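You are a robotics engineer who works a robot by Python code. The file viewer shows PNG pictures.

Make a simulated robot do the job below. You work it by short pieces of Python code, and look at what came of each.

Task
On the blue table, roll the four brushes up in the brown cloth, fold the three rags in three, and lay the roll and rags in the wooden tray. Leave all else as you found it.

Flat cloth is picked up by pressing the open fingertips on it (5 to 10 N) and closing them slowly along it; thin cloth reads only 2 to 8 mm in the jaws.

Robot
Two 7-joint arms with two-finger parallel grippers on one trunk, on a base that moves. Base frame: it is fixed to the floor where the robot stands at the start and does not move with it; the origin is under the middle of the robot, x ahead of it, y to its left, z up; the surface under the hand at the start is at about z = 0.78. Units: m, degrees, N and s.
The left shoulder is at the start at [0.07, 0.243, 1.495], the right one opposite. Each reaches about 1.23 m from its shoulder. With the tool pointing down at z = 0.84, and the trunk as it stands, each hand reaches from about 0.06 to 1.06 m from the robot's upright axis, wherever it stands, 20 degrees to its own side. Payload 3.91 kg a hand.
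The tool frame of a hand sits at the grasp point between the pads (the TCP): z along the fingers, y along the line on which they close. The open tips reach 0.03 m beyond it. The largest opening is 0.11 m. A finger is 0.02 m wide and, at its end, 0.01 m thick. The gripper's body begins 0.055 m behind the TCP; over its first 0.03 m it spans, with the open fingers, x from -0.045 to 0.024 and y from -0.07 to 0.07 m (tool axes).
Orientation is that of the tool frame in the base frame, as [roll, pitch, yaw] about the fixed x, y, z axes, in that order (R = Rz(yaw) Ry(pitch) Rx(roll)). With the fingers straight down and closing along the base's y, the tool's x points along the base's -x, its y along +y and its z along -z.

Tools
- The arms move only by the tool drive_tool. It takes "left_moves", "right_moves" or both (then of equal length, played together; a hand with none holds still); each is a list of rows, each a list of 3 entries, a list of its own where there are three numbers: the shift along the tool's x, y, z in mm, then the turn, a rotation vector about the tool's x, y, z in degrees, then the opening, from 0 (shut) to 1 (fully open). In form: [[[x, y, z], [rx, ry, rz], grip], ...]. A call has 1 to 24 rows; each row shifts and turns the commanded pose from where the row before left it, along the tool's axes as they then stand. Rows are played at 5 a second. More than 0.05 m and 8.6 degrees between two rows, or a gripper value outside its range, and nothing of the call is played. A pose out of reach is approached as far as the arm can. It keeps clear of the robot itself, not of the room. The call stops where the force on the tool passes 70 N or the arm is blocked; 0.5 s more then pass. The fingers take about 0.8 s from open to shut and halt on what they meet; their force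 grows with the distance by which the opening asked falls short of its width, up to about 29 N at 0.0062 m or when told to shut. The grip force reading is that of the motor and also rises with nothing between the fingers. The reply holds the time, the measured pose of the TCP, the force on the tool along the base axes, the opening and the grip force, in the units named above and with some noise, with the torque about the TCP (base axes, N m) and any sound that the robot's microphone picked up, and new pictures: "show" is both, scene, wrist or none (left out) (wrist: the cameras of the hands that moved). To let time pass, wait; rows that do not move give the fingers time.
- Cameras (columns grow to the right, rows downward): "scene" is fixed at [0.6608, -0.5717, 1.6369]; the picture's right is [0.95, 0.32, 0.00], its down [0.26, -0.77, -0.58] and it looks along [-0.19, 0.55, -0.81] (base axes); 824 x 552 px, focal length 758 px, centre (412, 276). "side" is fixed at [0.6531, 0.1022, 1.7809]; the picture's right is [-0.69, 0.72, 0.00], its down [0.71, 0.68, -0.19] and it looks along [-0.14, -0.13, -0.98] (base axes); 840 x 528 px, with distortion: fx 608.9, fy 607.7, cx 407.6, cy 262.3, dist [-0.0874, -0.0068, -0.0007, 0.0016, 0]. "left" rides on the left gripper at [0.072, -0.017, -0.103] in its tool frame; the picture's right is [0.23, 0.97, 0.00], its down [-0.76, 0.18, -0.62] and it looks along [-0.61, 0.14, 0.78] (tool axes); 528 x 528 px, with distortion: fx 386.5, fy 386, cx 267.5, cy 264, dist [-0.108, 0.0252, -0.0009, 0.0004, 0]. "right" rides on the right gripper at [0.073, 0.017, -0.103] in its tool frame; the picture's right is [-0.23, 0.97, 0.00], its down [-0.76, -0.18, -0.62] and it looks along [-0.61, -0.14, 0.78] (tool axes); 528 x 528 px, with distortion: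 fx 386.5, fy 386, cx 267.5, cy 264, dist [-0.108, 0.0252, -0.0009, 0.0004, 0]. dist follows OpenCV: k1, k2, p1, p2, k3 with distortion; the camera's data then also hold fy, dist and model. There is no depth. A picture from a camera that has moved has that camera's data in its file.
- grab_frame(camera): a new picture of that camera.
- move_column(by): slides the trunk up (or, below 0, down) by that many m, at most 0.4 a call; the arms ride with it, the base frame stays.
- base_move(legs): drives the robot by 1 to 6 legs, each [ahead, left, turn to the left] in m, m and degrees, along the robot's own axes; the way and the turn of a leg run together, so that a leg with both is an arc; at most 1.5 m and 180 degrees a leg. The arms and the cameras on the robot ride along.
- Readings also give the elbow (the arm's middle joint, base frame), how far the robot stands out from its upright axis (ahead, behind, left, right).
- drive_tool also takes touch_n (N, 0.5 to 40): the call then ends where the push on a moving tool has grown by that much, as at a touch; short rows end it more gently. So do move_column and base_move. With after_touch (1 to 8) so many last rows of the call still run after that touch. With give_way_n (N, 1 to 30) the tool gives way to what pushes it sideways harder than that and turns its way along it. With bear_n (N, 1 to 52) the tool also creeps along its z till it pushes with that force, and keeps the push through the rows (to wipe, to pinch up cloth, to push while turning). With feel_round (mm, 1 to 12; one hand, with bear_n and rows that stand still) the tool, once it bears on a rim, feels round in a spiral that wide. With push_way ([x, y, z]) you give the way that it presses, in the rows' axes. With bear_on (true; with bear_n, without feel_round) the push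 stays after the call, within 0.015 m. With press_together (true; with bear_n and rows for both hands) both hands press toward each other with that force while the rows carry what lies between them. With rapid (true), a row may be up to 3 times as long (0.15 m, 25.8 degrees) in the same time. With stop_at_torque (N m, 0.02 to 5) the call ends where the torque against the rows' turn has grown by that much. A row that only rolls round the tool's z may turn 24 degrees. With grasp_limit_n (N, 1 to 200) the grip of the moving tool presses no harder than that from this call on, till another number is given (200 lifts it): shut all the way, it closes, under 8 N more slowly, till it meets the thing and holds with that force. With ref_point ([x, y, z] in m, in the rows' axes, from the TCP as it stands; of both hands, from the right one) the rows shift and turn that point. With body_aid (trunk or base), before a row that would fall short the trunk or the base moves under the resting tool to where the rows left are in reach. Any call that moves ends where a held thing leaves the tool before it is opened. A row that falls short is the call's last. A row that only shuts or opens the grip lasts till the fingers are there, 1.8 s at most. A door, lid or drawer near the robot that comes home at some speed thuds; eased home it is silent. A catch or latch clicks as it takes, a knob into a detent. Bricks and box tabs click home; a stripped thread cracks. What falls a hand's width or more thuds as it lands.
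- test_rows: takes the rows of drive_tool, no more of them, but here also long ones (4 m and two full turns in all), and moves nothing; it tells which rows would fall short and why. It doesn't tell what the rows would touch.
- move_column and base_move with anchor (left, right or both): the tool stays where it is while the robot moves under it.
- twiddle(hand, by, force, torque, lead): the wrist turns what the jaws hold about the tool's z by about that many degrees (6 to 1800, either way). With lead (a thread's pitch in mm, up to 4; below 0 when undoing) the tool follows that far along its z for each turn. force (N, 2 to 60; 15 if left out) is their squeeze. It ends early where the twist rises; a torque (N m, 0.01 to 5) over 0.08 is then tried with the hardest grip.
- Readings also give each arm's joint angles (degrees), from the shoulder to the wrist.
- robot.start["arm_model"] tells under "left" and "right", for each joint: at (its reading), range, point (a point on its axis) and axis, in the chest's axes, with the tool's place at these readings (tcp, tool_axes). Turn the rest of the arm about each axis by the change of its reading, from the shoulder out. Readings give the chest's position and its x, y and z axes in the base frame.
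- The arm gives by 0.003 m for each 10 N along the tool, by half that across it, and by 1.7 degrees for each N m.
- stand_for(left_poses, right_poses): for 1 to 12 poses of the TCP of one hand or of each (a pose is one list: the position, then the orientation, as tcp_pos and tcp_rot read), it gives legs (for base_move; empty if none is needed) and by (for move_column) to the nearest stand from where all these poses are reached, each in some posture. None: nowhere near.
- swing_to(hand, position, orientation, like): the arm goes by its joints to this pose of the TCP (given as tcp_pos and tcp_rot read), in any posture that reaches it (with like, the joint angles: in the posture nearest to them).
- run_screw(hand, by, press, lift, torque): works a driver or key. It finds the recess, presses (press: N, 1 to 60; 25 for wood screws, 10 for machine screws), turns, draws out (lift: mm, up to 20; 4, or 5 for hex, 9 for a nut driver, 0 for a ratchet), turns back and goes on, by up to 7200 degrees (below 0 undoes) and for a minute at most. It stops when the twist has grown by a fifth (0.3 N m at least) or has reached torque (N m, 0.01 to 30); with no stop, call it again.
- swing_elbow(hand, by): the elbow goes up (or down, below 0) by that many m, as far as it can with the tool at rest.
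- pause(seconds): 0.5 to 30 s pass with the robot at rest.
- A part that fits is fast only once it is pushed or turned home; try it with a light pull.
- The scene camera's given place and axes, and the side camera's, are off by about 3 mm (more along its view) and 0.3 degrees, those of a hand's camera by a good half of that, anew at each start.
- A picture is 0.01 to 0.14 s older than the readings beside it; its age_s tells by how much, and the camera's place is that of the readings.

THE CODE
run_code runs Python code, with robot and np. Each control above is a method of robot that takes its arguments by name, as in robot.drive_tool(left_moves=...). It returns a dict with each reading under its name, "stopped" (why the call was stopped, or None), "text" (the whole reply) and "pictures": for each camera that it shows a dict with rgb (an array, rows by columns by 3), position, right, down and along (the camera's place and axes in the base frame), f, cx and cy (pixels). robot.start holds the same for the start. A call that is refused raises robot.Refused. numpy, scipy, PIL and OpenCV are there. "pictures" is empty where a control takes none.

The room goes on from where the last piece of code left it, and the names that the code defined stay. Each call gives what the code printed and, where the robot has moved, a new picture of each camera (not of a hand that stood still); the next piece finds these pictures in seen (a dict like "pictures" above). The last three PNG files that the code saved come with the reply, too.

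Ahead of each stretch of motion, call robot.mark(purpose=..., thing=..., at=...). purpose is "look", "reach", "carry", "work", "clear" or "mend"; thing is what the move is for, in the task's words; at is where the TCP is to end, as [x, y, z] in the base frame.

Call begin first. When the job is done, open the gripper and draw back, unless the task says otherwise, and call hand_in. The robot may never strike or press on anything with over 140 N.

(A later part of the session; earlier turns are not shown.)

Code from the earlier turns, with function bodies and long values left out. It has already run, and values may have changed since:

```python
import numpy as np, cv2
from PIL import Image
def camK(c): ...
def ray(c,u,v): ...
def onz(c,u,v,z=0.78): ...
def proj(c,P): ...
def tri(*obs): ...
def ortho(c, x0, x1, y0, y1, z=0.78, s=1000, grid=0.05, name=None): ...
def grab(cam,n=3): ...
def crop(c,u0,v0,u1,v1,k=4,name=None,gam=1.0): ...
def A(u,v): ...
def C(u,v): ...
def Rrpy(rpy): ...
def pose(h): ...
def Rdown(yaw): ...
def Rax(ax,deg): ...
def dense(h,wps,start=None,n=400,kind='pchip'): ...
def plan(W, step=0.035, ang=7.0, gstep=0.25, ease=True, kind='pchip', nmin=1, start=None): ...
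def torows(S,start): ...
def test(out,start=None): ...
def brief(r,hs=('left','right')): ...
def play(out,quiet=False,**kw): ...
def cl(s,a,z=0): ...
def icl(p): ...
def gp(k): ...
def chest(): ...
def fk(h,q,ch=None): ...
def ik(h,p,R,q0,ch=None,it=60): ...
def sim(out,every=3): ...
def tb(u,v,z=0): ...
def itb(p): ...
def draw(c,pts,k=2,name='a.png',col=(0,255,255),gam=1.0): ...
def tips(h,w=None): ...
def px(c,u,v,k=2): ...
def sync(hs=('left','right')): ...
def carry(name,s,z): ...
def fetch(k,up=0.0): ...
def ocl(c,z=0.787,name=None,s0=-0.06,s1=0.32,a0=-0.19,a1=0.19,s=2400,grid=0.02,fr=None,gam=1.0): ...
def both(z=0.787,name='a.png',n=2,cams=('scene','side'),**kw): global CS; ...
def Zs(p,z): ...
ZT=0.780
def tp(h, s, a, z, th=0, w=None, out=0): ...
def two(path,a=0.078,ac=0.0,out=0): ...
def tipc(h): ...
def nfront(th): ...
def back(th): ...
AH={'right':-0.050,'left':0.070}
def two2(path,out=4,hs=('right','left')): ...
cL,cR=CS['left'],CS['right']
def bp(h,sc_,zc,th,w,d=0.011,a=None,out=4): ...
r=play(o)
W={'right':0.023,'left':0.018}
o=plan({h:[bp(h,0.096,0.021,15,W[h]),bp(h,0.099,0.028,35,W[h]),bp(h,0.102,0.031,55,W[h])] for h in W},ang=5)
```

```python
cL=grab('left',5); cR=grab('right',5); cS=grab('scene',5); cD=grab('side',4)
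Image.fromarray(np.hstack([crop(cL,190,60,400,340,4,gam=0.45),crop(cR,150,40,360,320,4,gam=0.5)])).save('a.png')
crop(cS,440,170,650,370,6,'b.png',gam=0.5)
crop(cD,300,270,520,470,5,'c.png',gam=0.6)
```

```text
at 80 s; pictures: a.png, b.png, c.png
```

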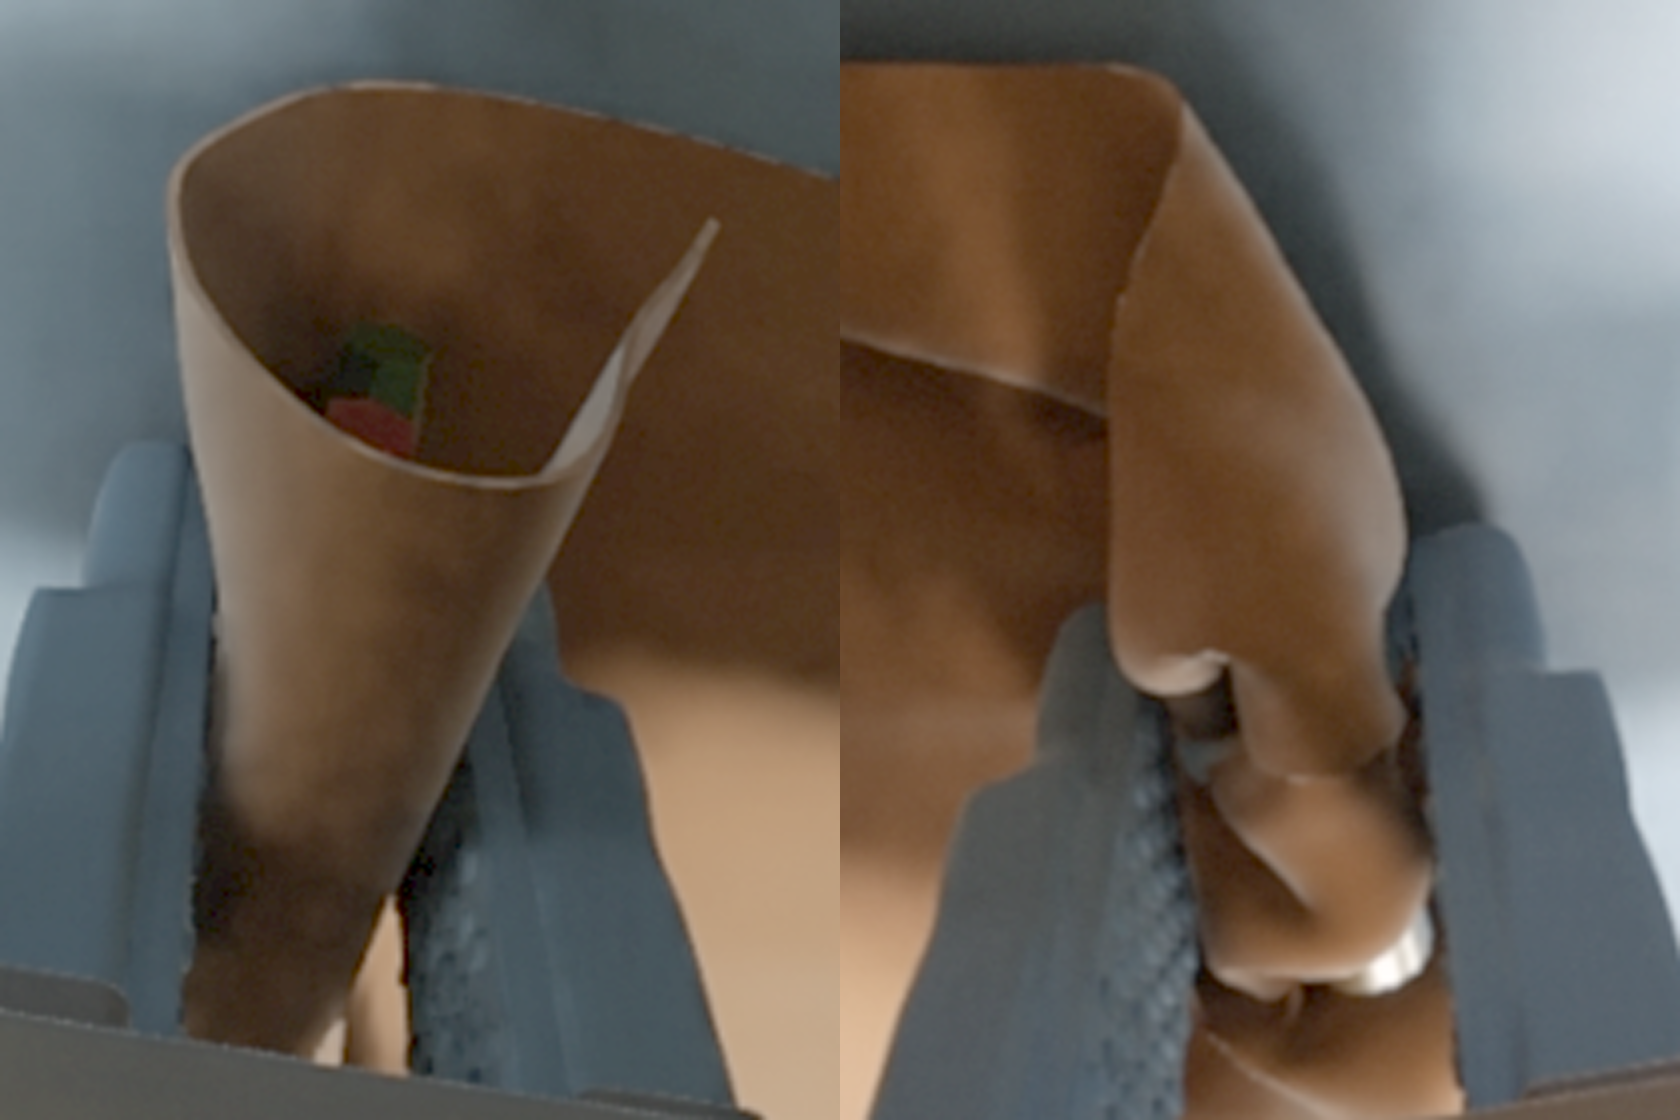

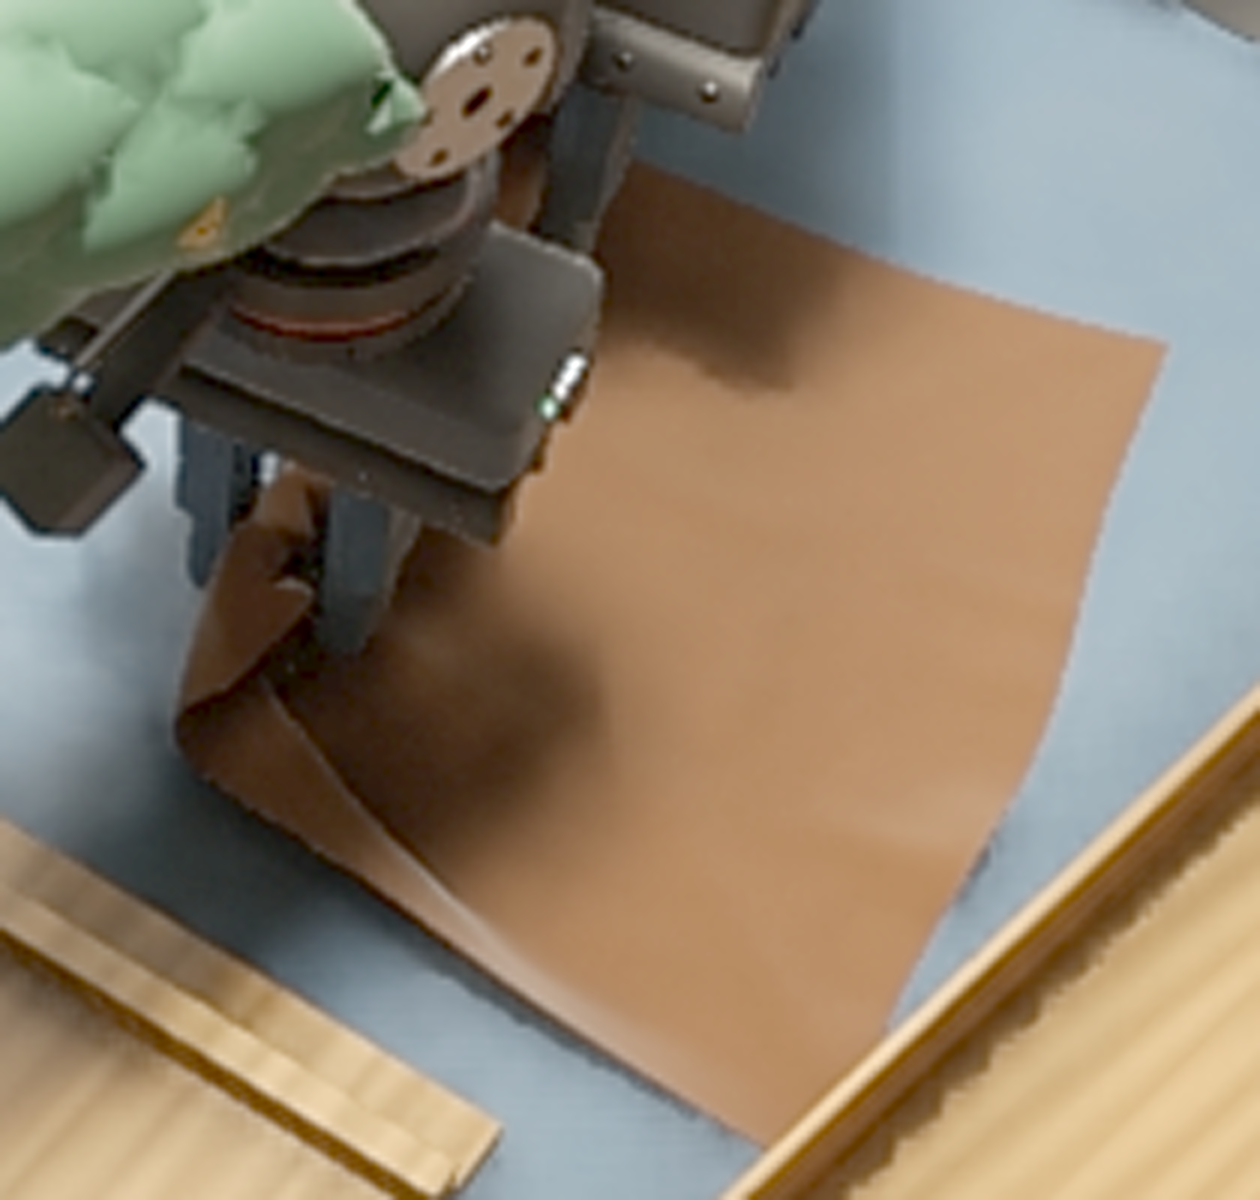

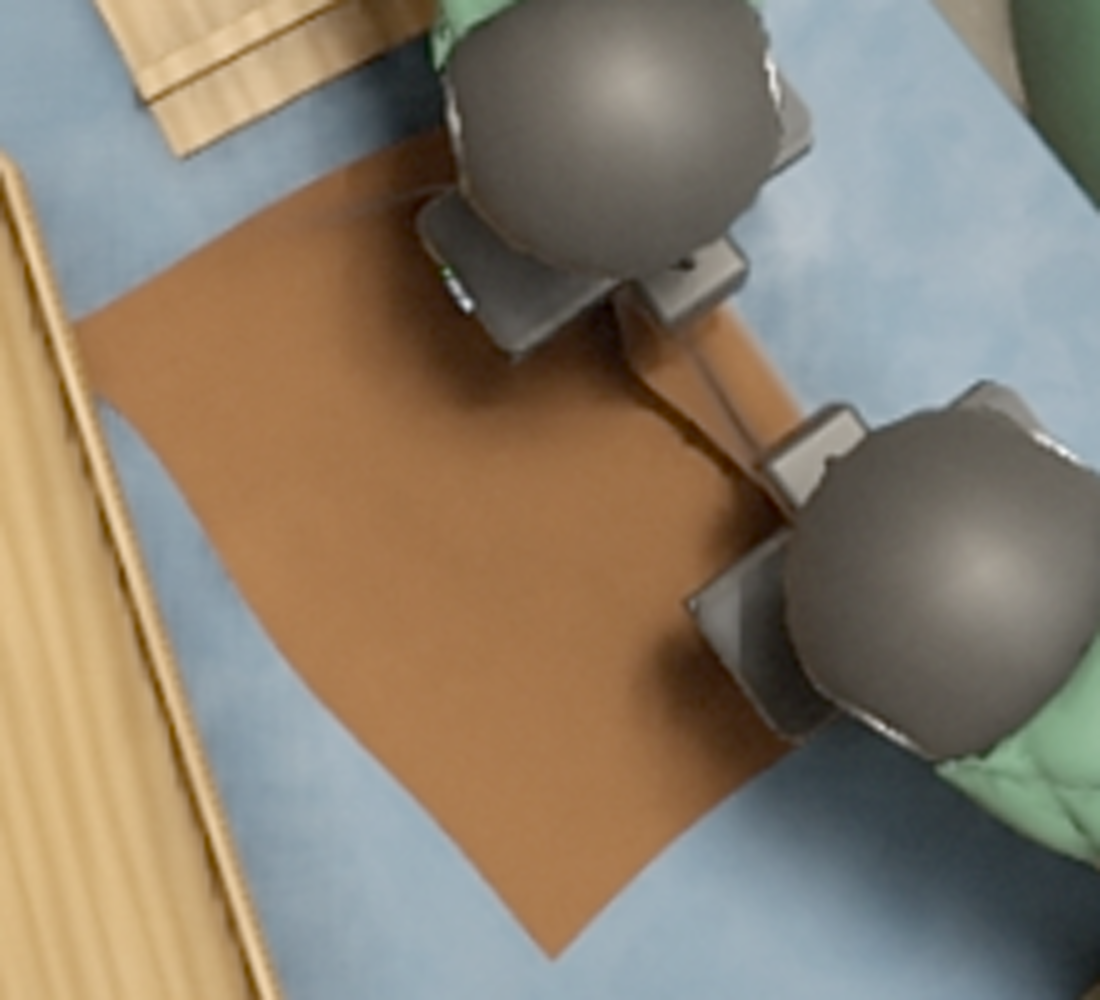

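```python
def ss(u,v): return (cS,440+(u+.5)/6-.5,170+(v+.5)/6-.5)
def rr(u,v): return (cR,150+(u-840+.5)/4-.5,40+(v+.5)/4-.5)
def ll(u,v): return (cL,190+(u+.5)/4-.5,60+(v+.5)/4-.5)
for n,a,b in [('ferrule',rr(1398,962),ss(268,468)),('bump',rr(1190,670),ss(293,587)),('corner',rr(1180,100),ss(178,720)),('x',rr(1110,415),ss(262,682)),('bump2',rr(1280,960),ss(305,475))]:
    X,e=tri(a,b); print(n,icl(X),e)
for n,a in [('ferrule',rr(1398,962)),('green',ll(385,350)),('red',ll(372,428))]:
    print(n,[icl(onz(*a,z=ZT+z)).tolist() for z in (0.008,0.02,0.03,0.04,0.05,0.06,0.07)])
crop(cR,205,170,325,330,8,'a.png',gam=0.55)
crop(cS,462,225,512,300,16,'b.png',gam=0.5)
```

```text
ferrule [ 0.0871 -0.0611  0.061 ] [0.0001, 0.0001]
bump [ 0.0998 -0.0697  0.0354] [0.0001, 0.0001]
corner [ 0.0905 -0.1056  0.022 ] [0.0006, 0.0006]
x [ 0.102  -0.0855  0.0208] [0.0013, 0.0013]
bump2 [ 0.095  -0.0582  0.0579] [0.0014, 0.0014]
ferrule [[0.0948, -0.0087, 0.008], [0.093, -0.0205, 0.02], [0.0916, -0.0304, 0.03], [0.0901, -0.0403, 0.04], [0.0887, -0.0502, 0.05], [0.0872, -0.06, 0.06], [0.0857, -0.0699, 0.07]]
green [[0.0964, 0.0955, 0.008], [0.0947, 0.1009, 0.02], [0.0933, 0.1055, 0.03], [0.0918, 0.11, 0.04], [0.0904, 0.1146, 0.05], [0.089, 0.1191, 0.06], [0.0875, 0.1237, 0.07]]
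red [[0.0972, 0.088, 0.008], [0.0954, 0.0942, 0.02], [0.0939, 0.0994, 0.03], [0.0924, 0.1045, 0.04], [0.0909, 0.1097, 0.05], [0.0894, 0.1149, 0.06], [0.0879, 0.12, 0.07]]
at 80 s; pictures: a.png, b.png
```

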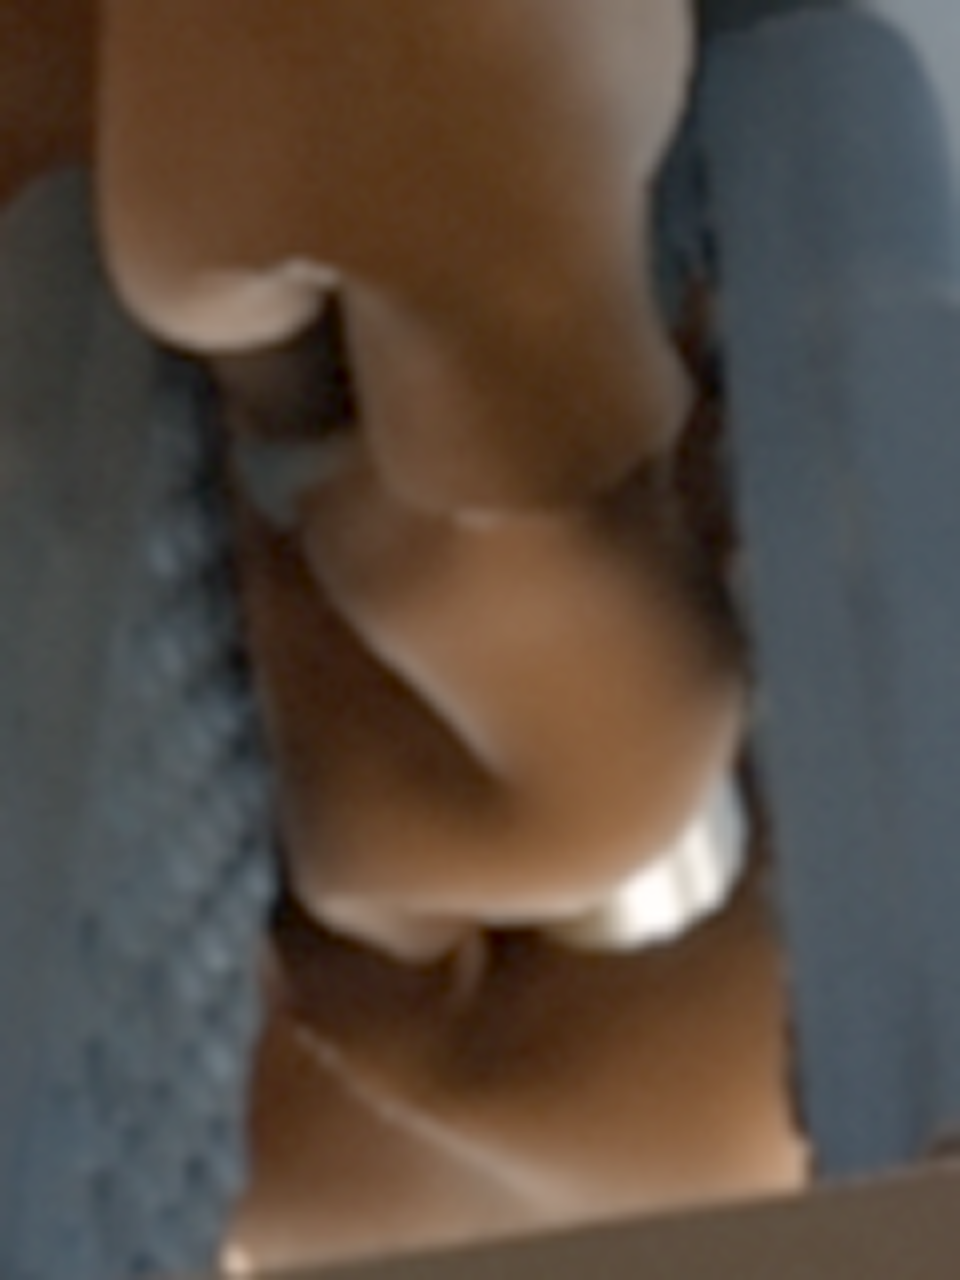

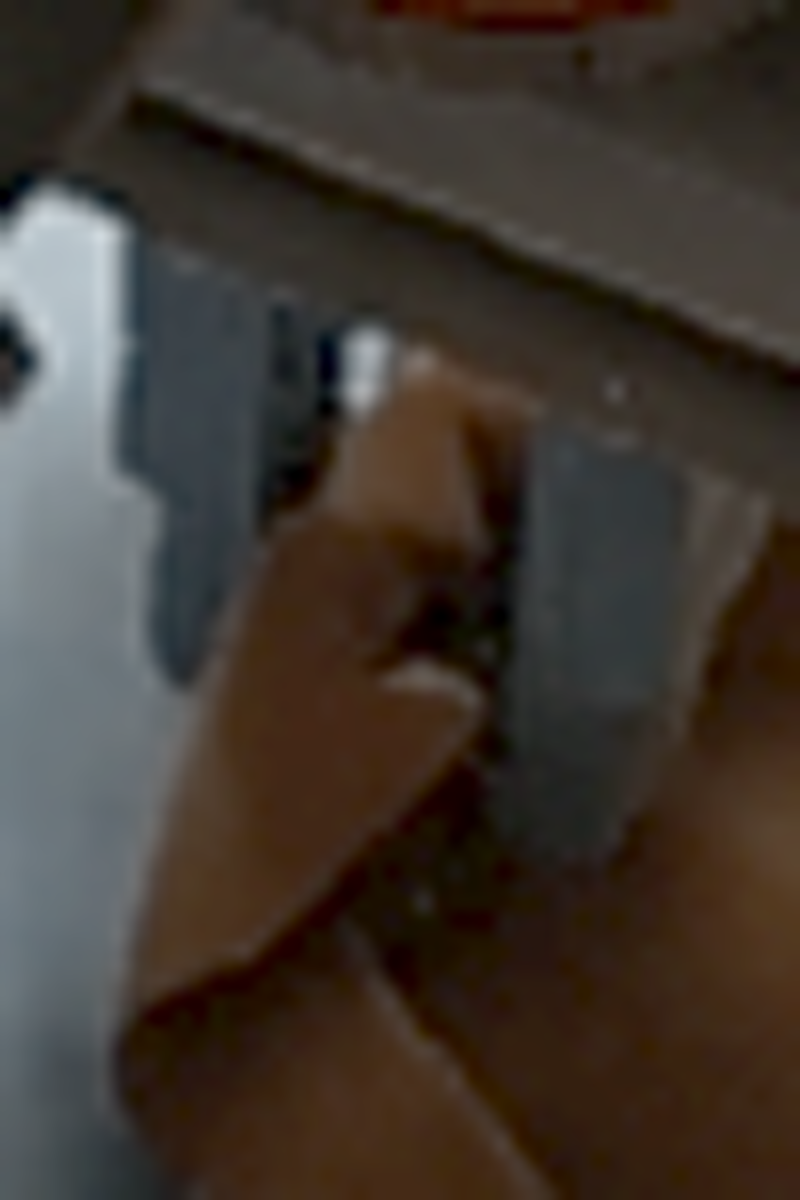

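```python
sync()
robot.mark(purpose='mend',thing='brown cloth',at=list(tp('right',0.10,-0.07,0.075,0)[0]))
o=plan(two2([(0.095,0.004,0,0.028),(0.104,0.0045,0,0.062)]),gstep=0.04,ease=False,kind='lin'); r=play(o)
```

```text
err right [0.  0.  0.2] 0.2
  err left [ 0.1 -0.  -0. ] 0.2
t 82.4 stopped: None
  right pos [0.5724, 0.046, 0.8146] rot [-180.0, 4.0, -100.6] F [-0.2, -0.1, 0.2] w 0.0617 gf 0.0 elb [0.243, -0.336, 1.115] q [28.1, 39.8, -68.6, 105.8, 42.2, -77.3, -27.6]
  left pos [0.5949, 0.1681, 0.8144] rot [-179.8, 4.0, 79.6] F [-0.1, 0.3, 0.0] w 0.0621 gf 0.0 elb [0.463, 0.661, 1.085] q [33.6, 27.1, -75.7, 100.2, 40.6, -80.7, -22.8]
  > left joints allow a turn about the tool's z of: [190.0, -220.0]
  > right joints allow a turn about the tool's z of: [250.0, -180.0]
at 83 s; pictures: scene, right, left, side
```

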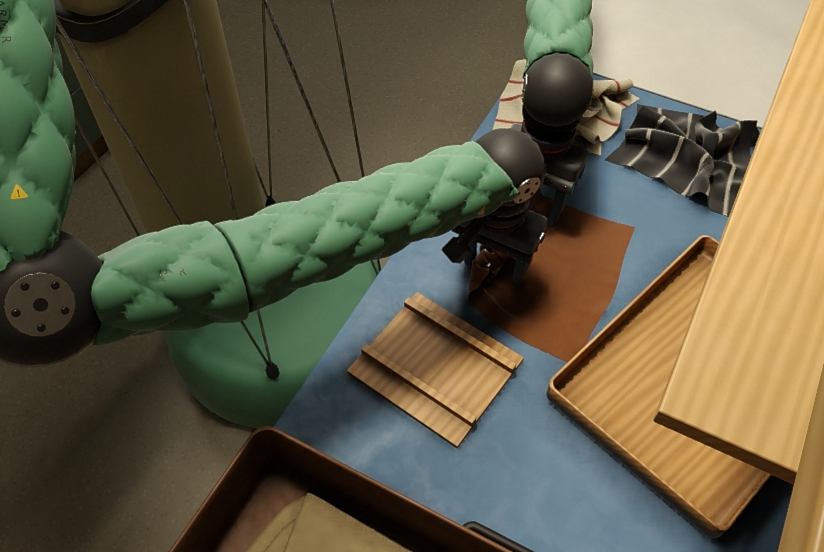

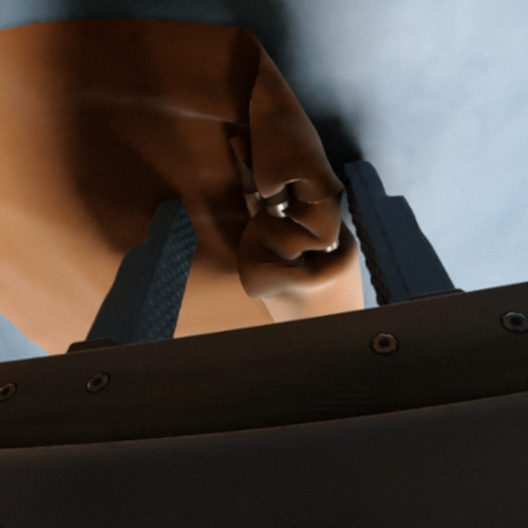

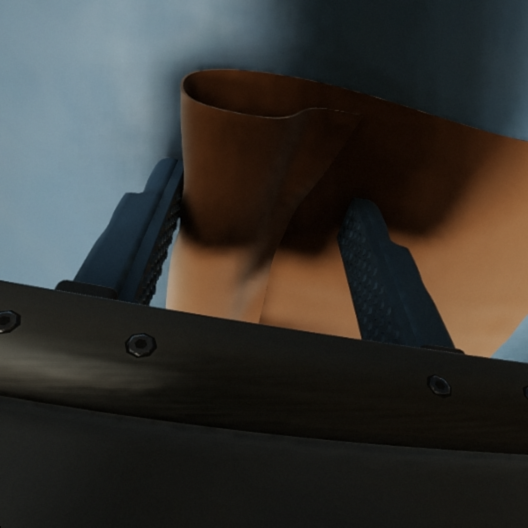

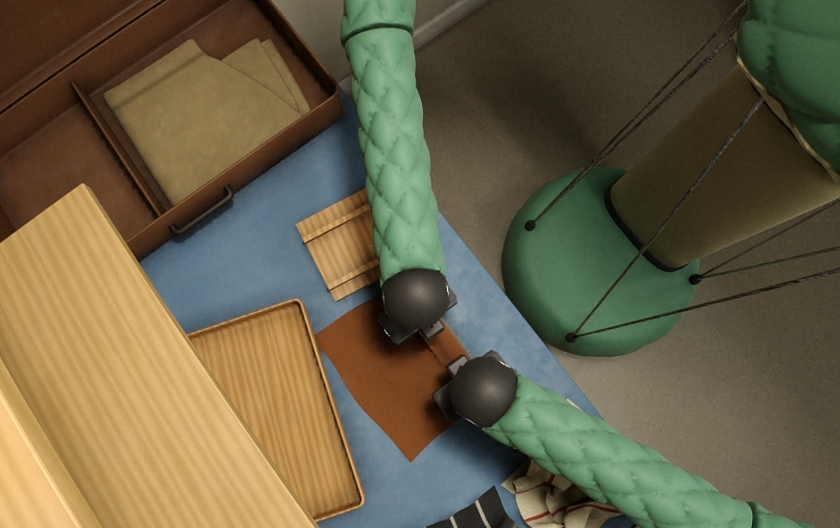

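```python
cL=grab('left',4); cR=grab('right',6); cS=grab('scene',6)
crop(cR,200,20,390,330,4,'a.png',gam=0.5)
crop(cS,455,230,535,320,12,'b.png',gam=0.45)
```

```text
at 83 s; pictures: a.png, b.png
```

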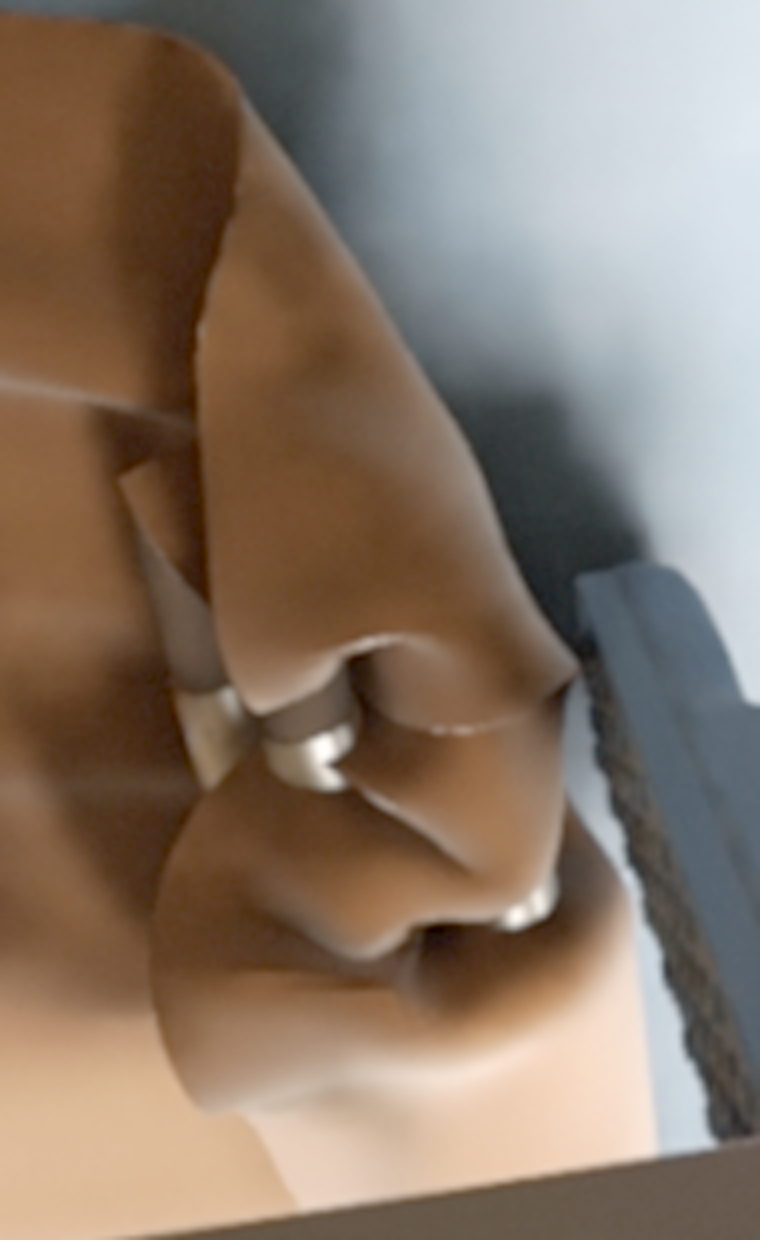

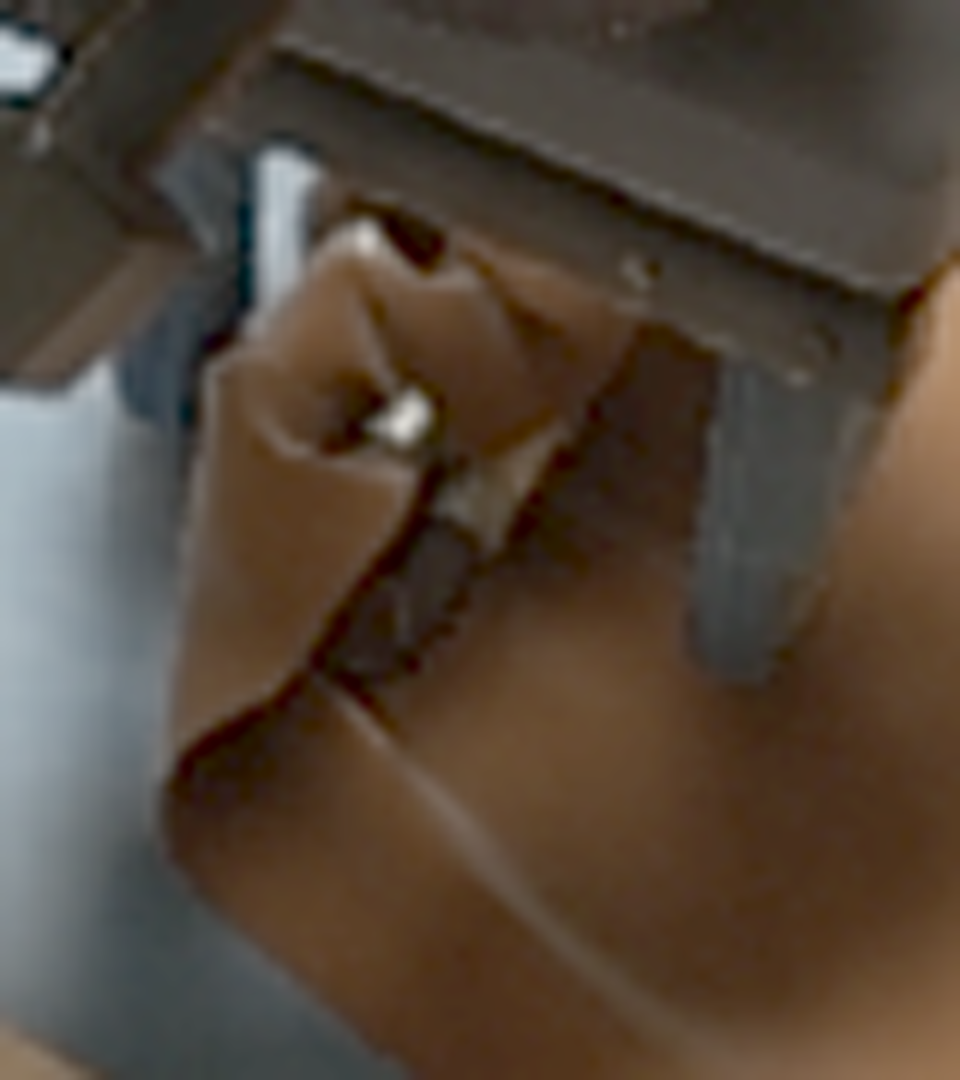

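```python
def ss(u,v): return (cS,455+(u+.5)/12-.5,230+(v+.5)/12-.5)
def rr(u,v): return (cR,200+(u+.5)/4-.5,20+(v+.5)/4-.5)
for n,a,b in [('ferrule X',rr(530,908),ss(368,235)),('ferrule Y',rr(325,750),ss(405,418)),('ferrule Z',rr(205,690),ss(470,530)),('tip X bump',rr(575,675),ss(215,370)),('bump',rr(255,712),ss(422,470)),('end',rr(238,95),ss(168,790)),('edge',rr(200,330),ss(275,700)),('bump2',rr(370,955),ss(465,268))]:
    X,e=tri(a,b); print(n,icl(X),e)
Image.fromarray(np.hstack([crop(cL,150,50,400,330,4,gam=0.45)])).save('a.png')
```

```text
ferrule X [ 0.0825 -0.0436  0.0328] [0.0011, 0.0011]
ferrule Y [ 0.0967 -0.0635  0.0318] [0.0004, 0.0004]
ferrule Z [ 0.1066 -0.0637  0.0182] [0.0003, 0.0003]
tip X bump [ 0.0776 -0.0733  0.0415] [0.0007, 0.0007]
bump [ 0.1011 -0.068   0.0309] [0.0001, 0.0001]
end [ 0.0918 -0.1076  0.0117] [0.0012, 0.0012]
edge [ 0.0982 -0.0942  0.0177] [0.0013, 0.0013]
bump2 [ 0.0959 -0.048   0.0402] [0.0012, 0.0012]
at 83 s; pictures: a.png
```

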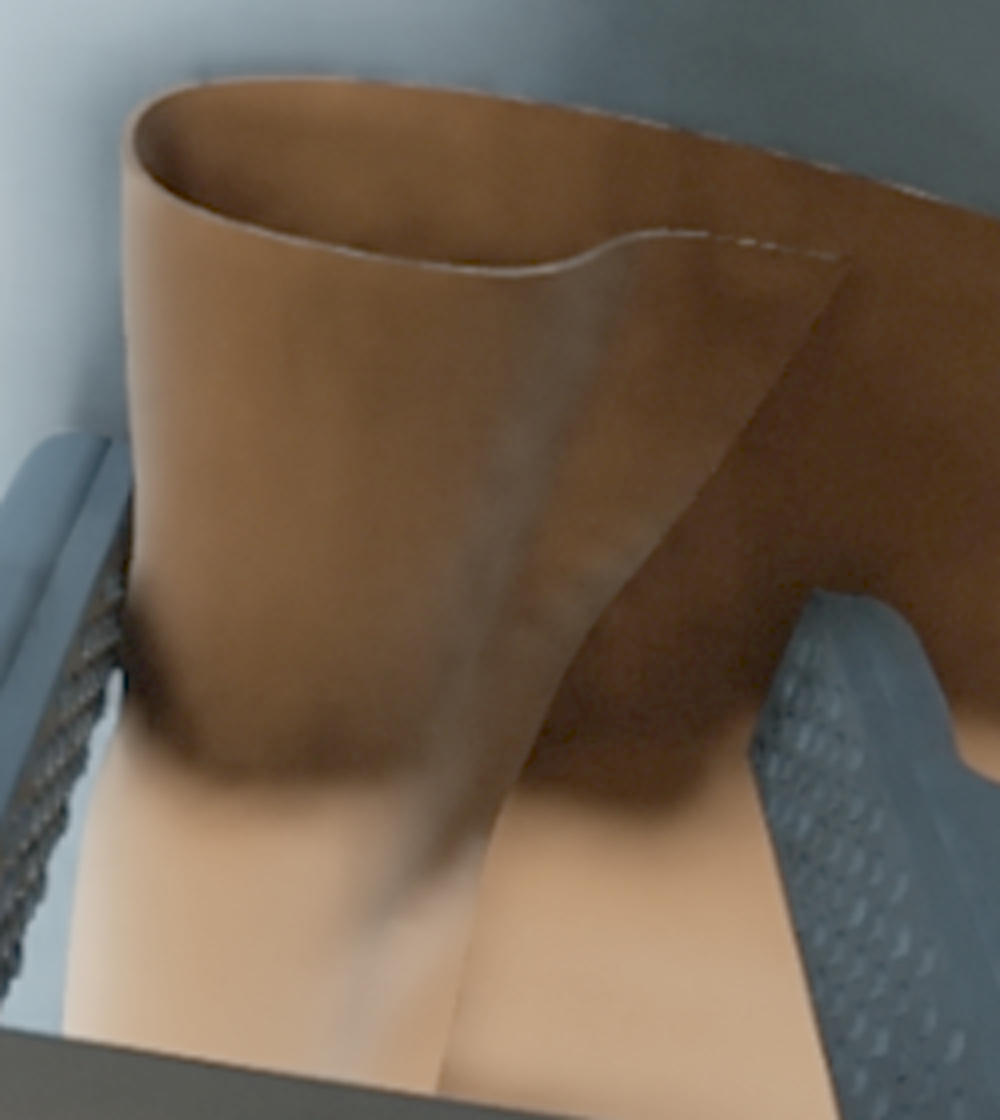

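```python
sync()
robot.mark(purpose='mend',thing='brown cloth',at=list(tp('right',0.095,-0.11,0.055,0)[0]))
o=plan({'right':[tp('right',0.101,-0.052,0.035,0,0.068,4),tp('right',0.098,-0.075,0.058,0,0.06,6),tp('right',0.095,-0.115,0.052,0,0.05,8)]},step=0.02); r=play(o)
cR=grab('right',6); cS=grab('scene',6); cD=grab('side',5)
crop(cR,190,110,350,320,6,'a.png',gam=0.55)
crop(cS,440,200,560,340,8,'b.png',gam=0.6)
crop(cD,370,280,500,410,8,'c.png',gam=0.6)
```

```text
err right [ 0.6 -0.5  0.6] 0.24
t 84.3 stopped: None
  right pos [0.552, -0.0189, 0.8623] rot [-179.9, 7.8, -100.3] F [0.0, 0.2, 0.1] w 0.0526 gf 0.1 elb [0.203, -0.395, 1.162] q [26.9, 48.8, -65.0, 112.4, 48.2, -73.9, -31.1]
  > right joints allow a turn about the tool's z of: [260.0, -150.0]
at 84 s; pictures: scene, right, side, a.png, b.png, c.png
```

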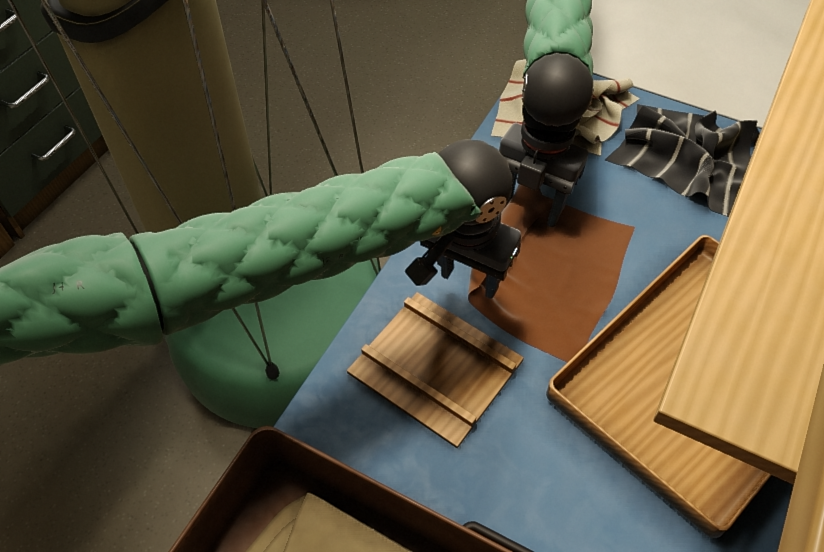

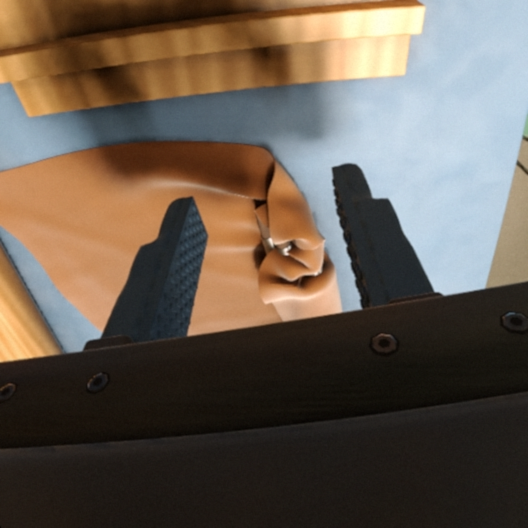

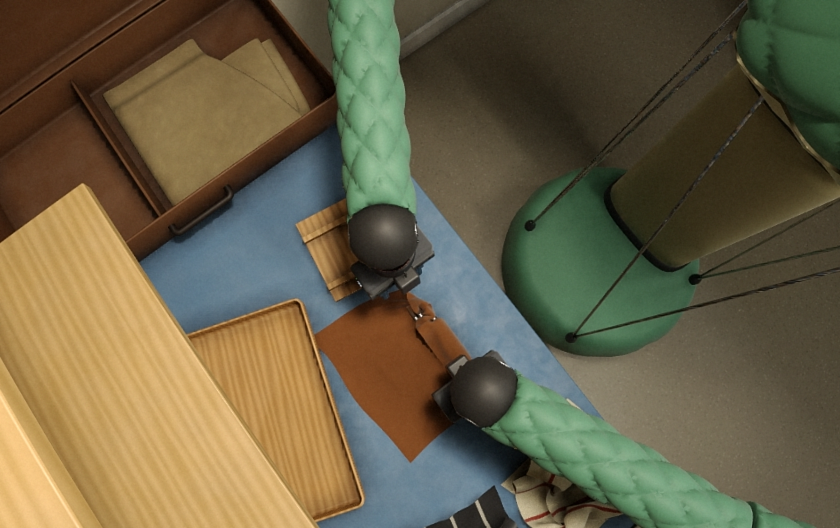

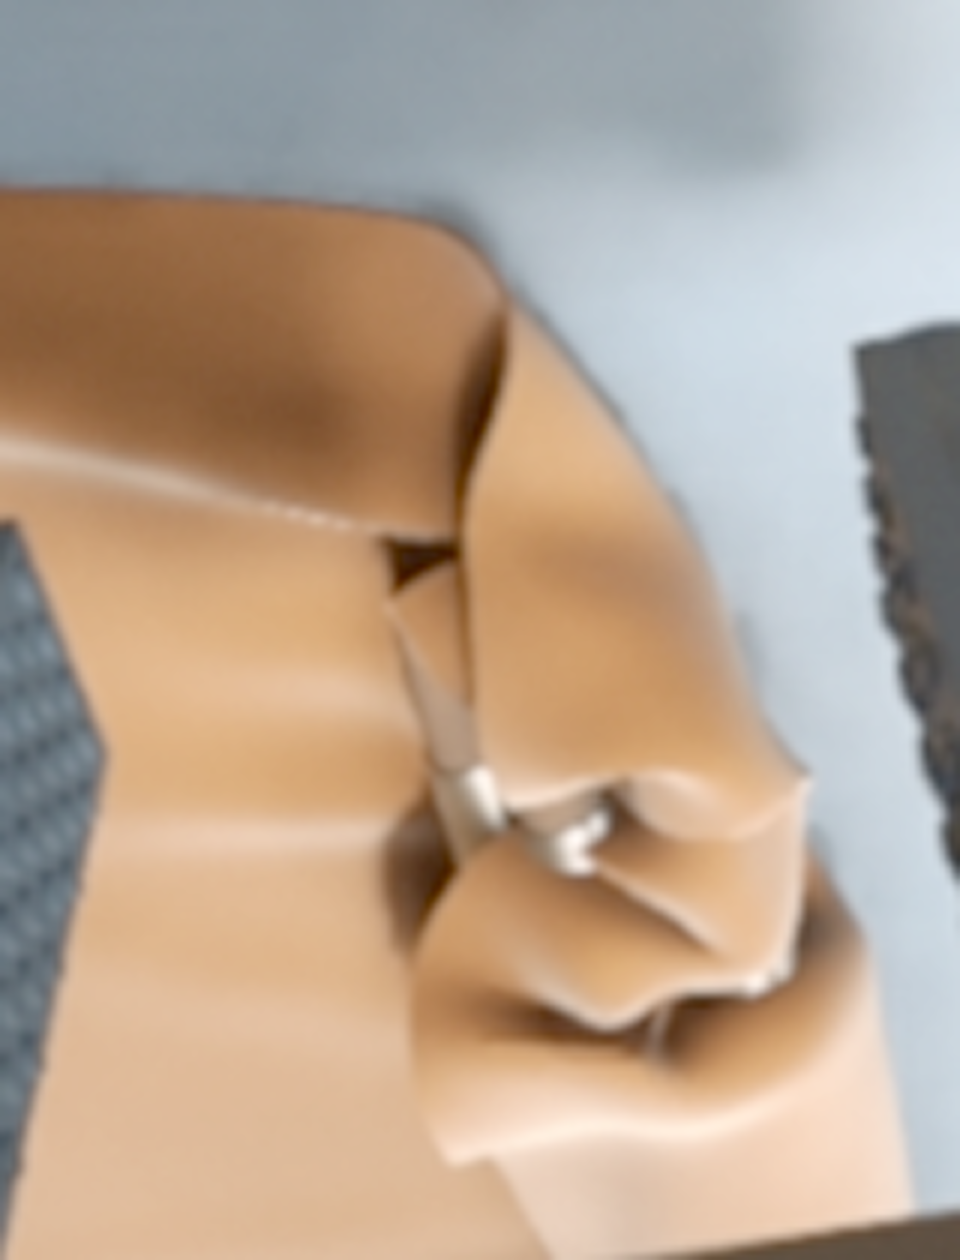

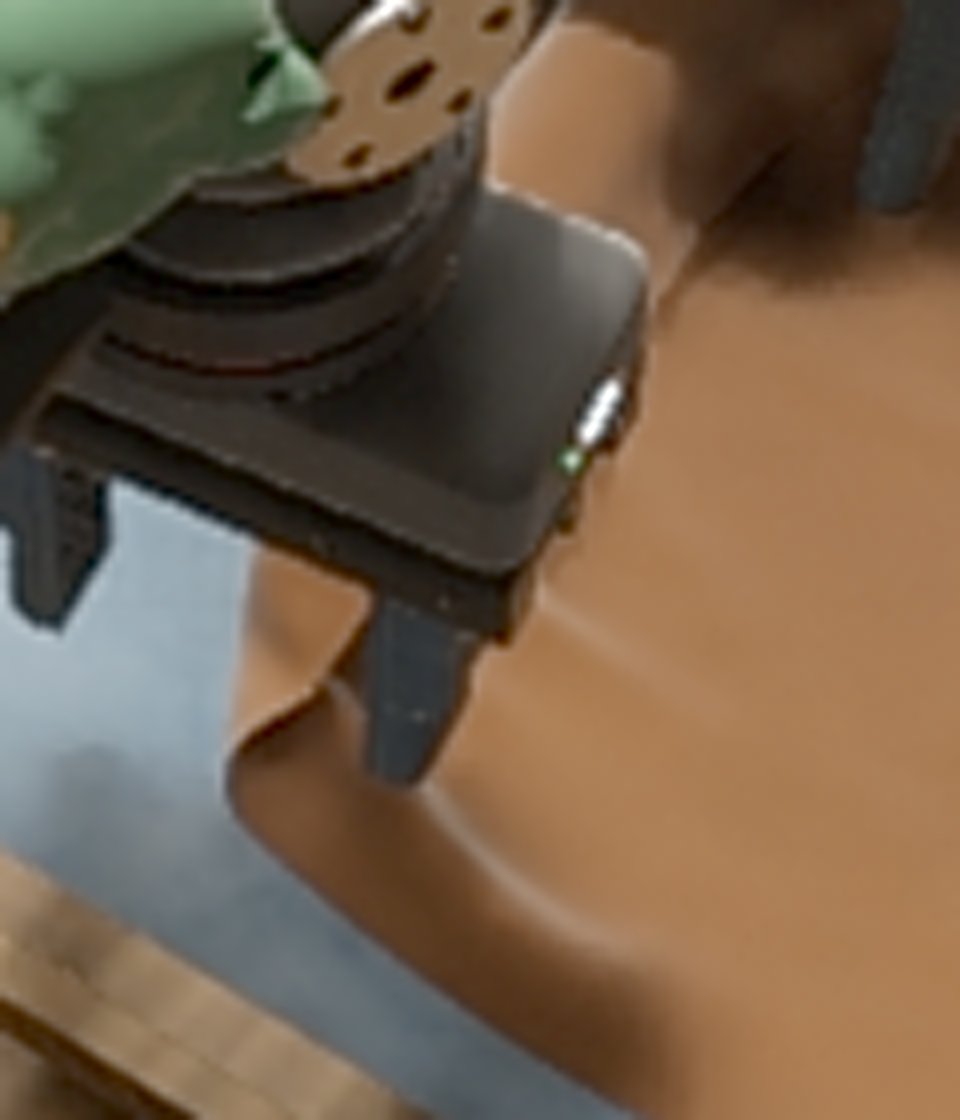

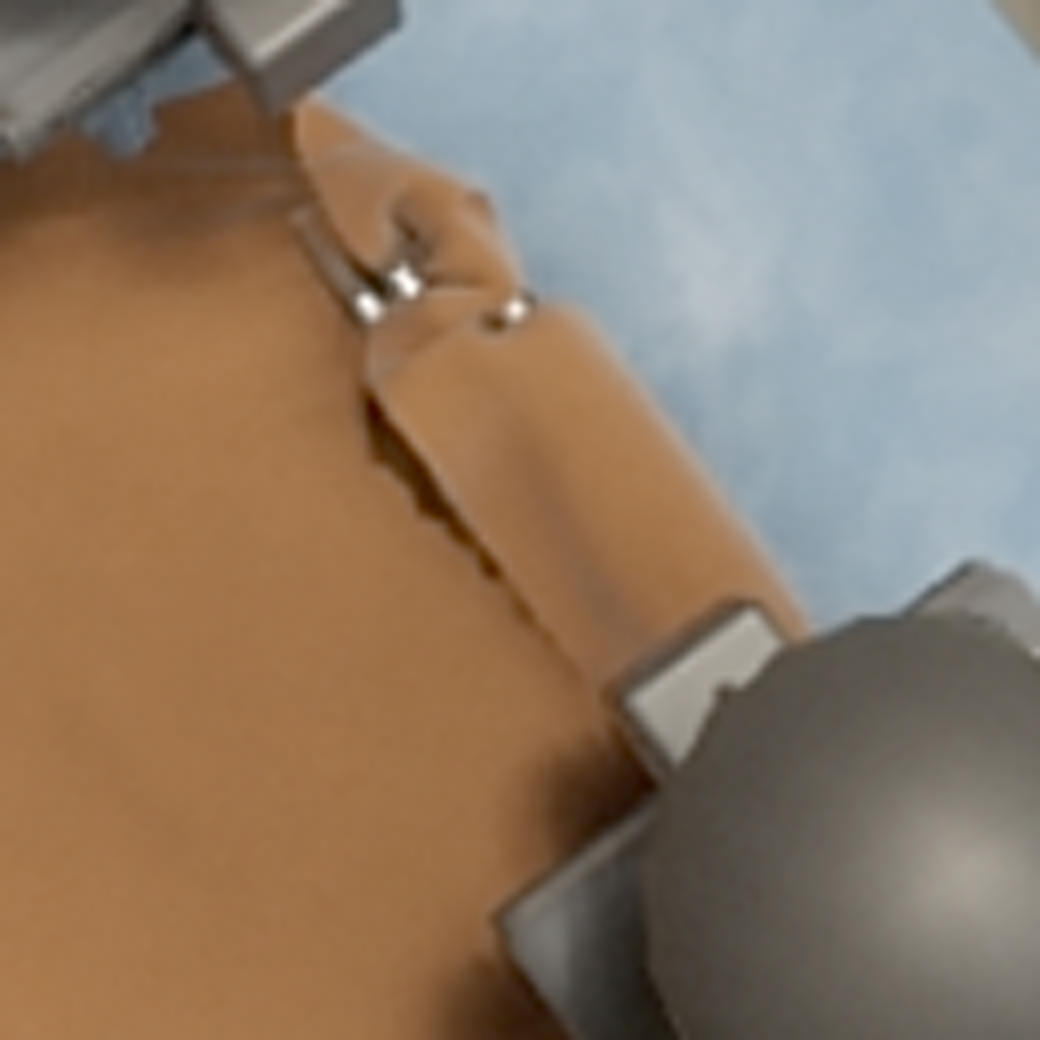

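```python
def rr(u,v): return (cR,190+(u+.5)/6-.5,110+(v+.5)/6-.5)
def dd(u,v): return (cD,370+(u+.5)/8-.5,280+(v+.5)/8-.5)
def ss(u,v): return (cS,440+(u+.5)/8-.5,200+(v+.5)/8-.5)
for n,*a in [('Z tip',rr(388,605),dd(298,215)),('X tip',rr(805,778),dd(485,198)),('ferr Y',rr(580,840),dd(402,280)),('ferr Z',rr(480,790),dd(370,305)),('ferr X',rr(770,980),dd(513,312)),('edge bump',rr(500,805),dd(372,266)),('end',rr(508,305),ss(232,765)),('edge',rr(465,500),ss(322,690)),('bulge',rr(455,1160),dd(372,385)),('Ybump',rr(640,775),dd(410,195))]:
    X,e=tri(*a); print(n,icl(X),e)
a=ocl(cD,0.81,s0=0.03,s1=0.17,a0=-0.14,a1=0.06,s=5000,grid=0.01,gam=0.6,name='a.png')
```

```text
Z tip [ 0.1071 -0.0798  0.0113] [0.0027, 0.0027]
X tip [ 0.0743 -0.0588  0.0205] [0.0019, 0.0019]
ferr Y [ 0.0967 -0.0554  0.0194] [0.0009, 0.0009]
ferr Z [ 0.1051 -0.0558  0.0109] [0.0017, 0.0017]
ferr X [ 0.0823 -0.0365  0.0238] [0.0004, 0.0004]
edge bump [ 0.1015 -0.0615  0.0198] [0.0024, 0.0024]
end [ 0.0922 -0.1115  0.0173] [0.0001, 0.0001]
edge [ 0.0993 -0.0934  0.0188] [0.0015, 0.0015]
bulge [ 0.1142 -0.0401  0.042 ] [0.0004, 0.0004]
Ybump [ 0.0875 -0.068   0.0263] [0.0027, 0.0027]
at 84 s; pictures: a.png
```

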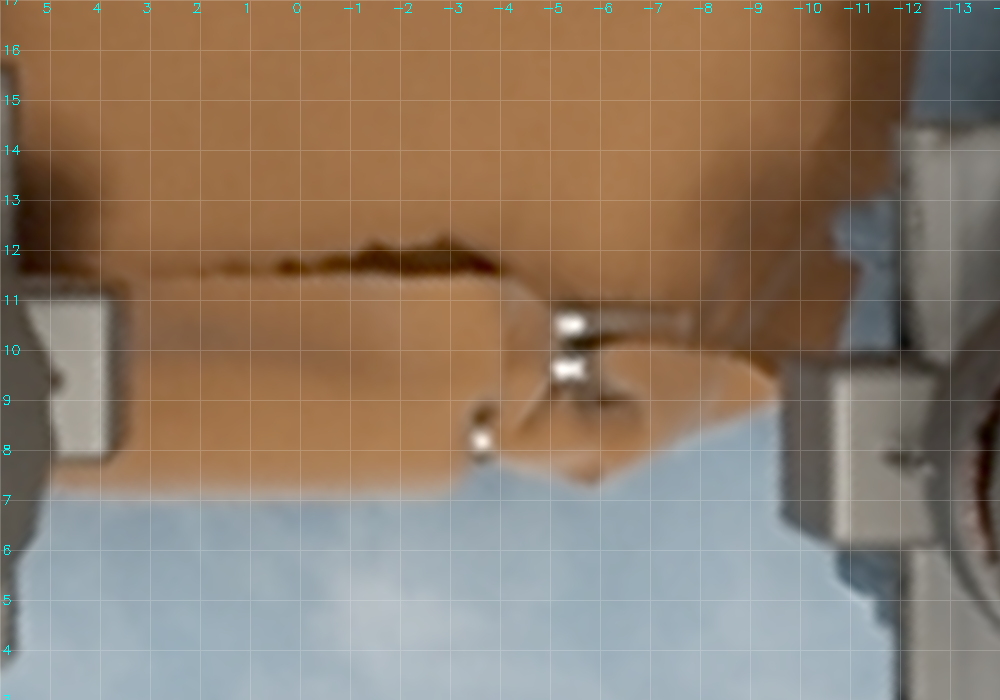

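```python
sync()
robot.mark(purpose='mend',thing='brown cloth',at=list(tp('right',0.085,-0.122,0.016,0)[0]))
o=plan({'right':[tp('right',0.093,-0.098,0.035,0,0.04,7),tp('right',0.092,-0.095,0.007,0,0.04,6)],'left':[tp('left',0.104,0.07,0.003,0,0.062,4),tp('left',0.104,0.07,0.0008,0,0.062,4)]},step=0.012); r=play(o)
o=plan({'right':[(None,None,0.0)]},ease=False,nmin=6); o['right']+=[o['right'][-1]]*2; r=play(o,grasp_limit_n=14)
```

```text
err right [-0.8  0.7 -0.6] 0.32
  err left [0.3 0.3 0.6] 0.0
t 85.8 stopped: None
  right pos [0.5515, 0.0036, 0.8162] rot [-179.9, 6.3, -100.4] F [0.3, -0.1, 0.2] w 0.0396 gf 0.1 elb [0.21, -0.369, 1.135] q [25.8, 44.9, -66.9, 108.0, 44.3, -73.1, -30.4]
  left pos [0.5951, 0.1684, 0.8113] rot [180.0, 4.0, 79.6] F [0.0, -0.6, 3.0] w 0.0621 gf 0.0 elb [0.463, 0.661, 1.085] q [33.5, 27.1, -75.7, 99.9, 40.3, -80.3, -22.9]
  > left joints allow a turn about the tool's z of: [190.0, -220.0]
  > right joints allow a turn about the tool's z of: [260.0, -180.0]
  err right [ 0.   0.7 -0.5] 0.32
t 89.8 stopped: None
  right pos [0.5523, 0.0036, 0.8163] rot [179.9, 6.3, -100.4] F [0.2, -0.3, 0.1] w 0.0018 gf 14.7 elb [0.211, -0.369, 1.135] q [25.9, 44.8, -66.9, 107.9, 44.5, -73.2, -30.5]
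  > right joints allow a turn about the tool's z of: [260.0, -180.0]
at 90 s; pictures: scene, right, left, side
```

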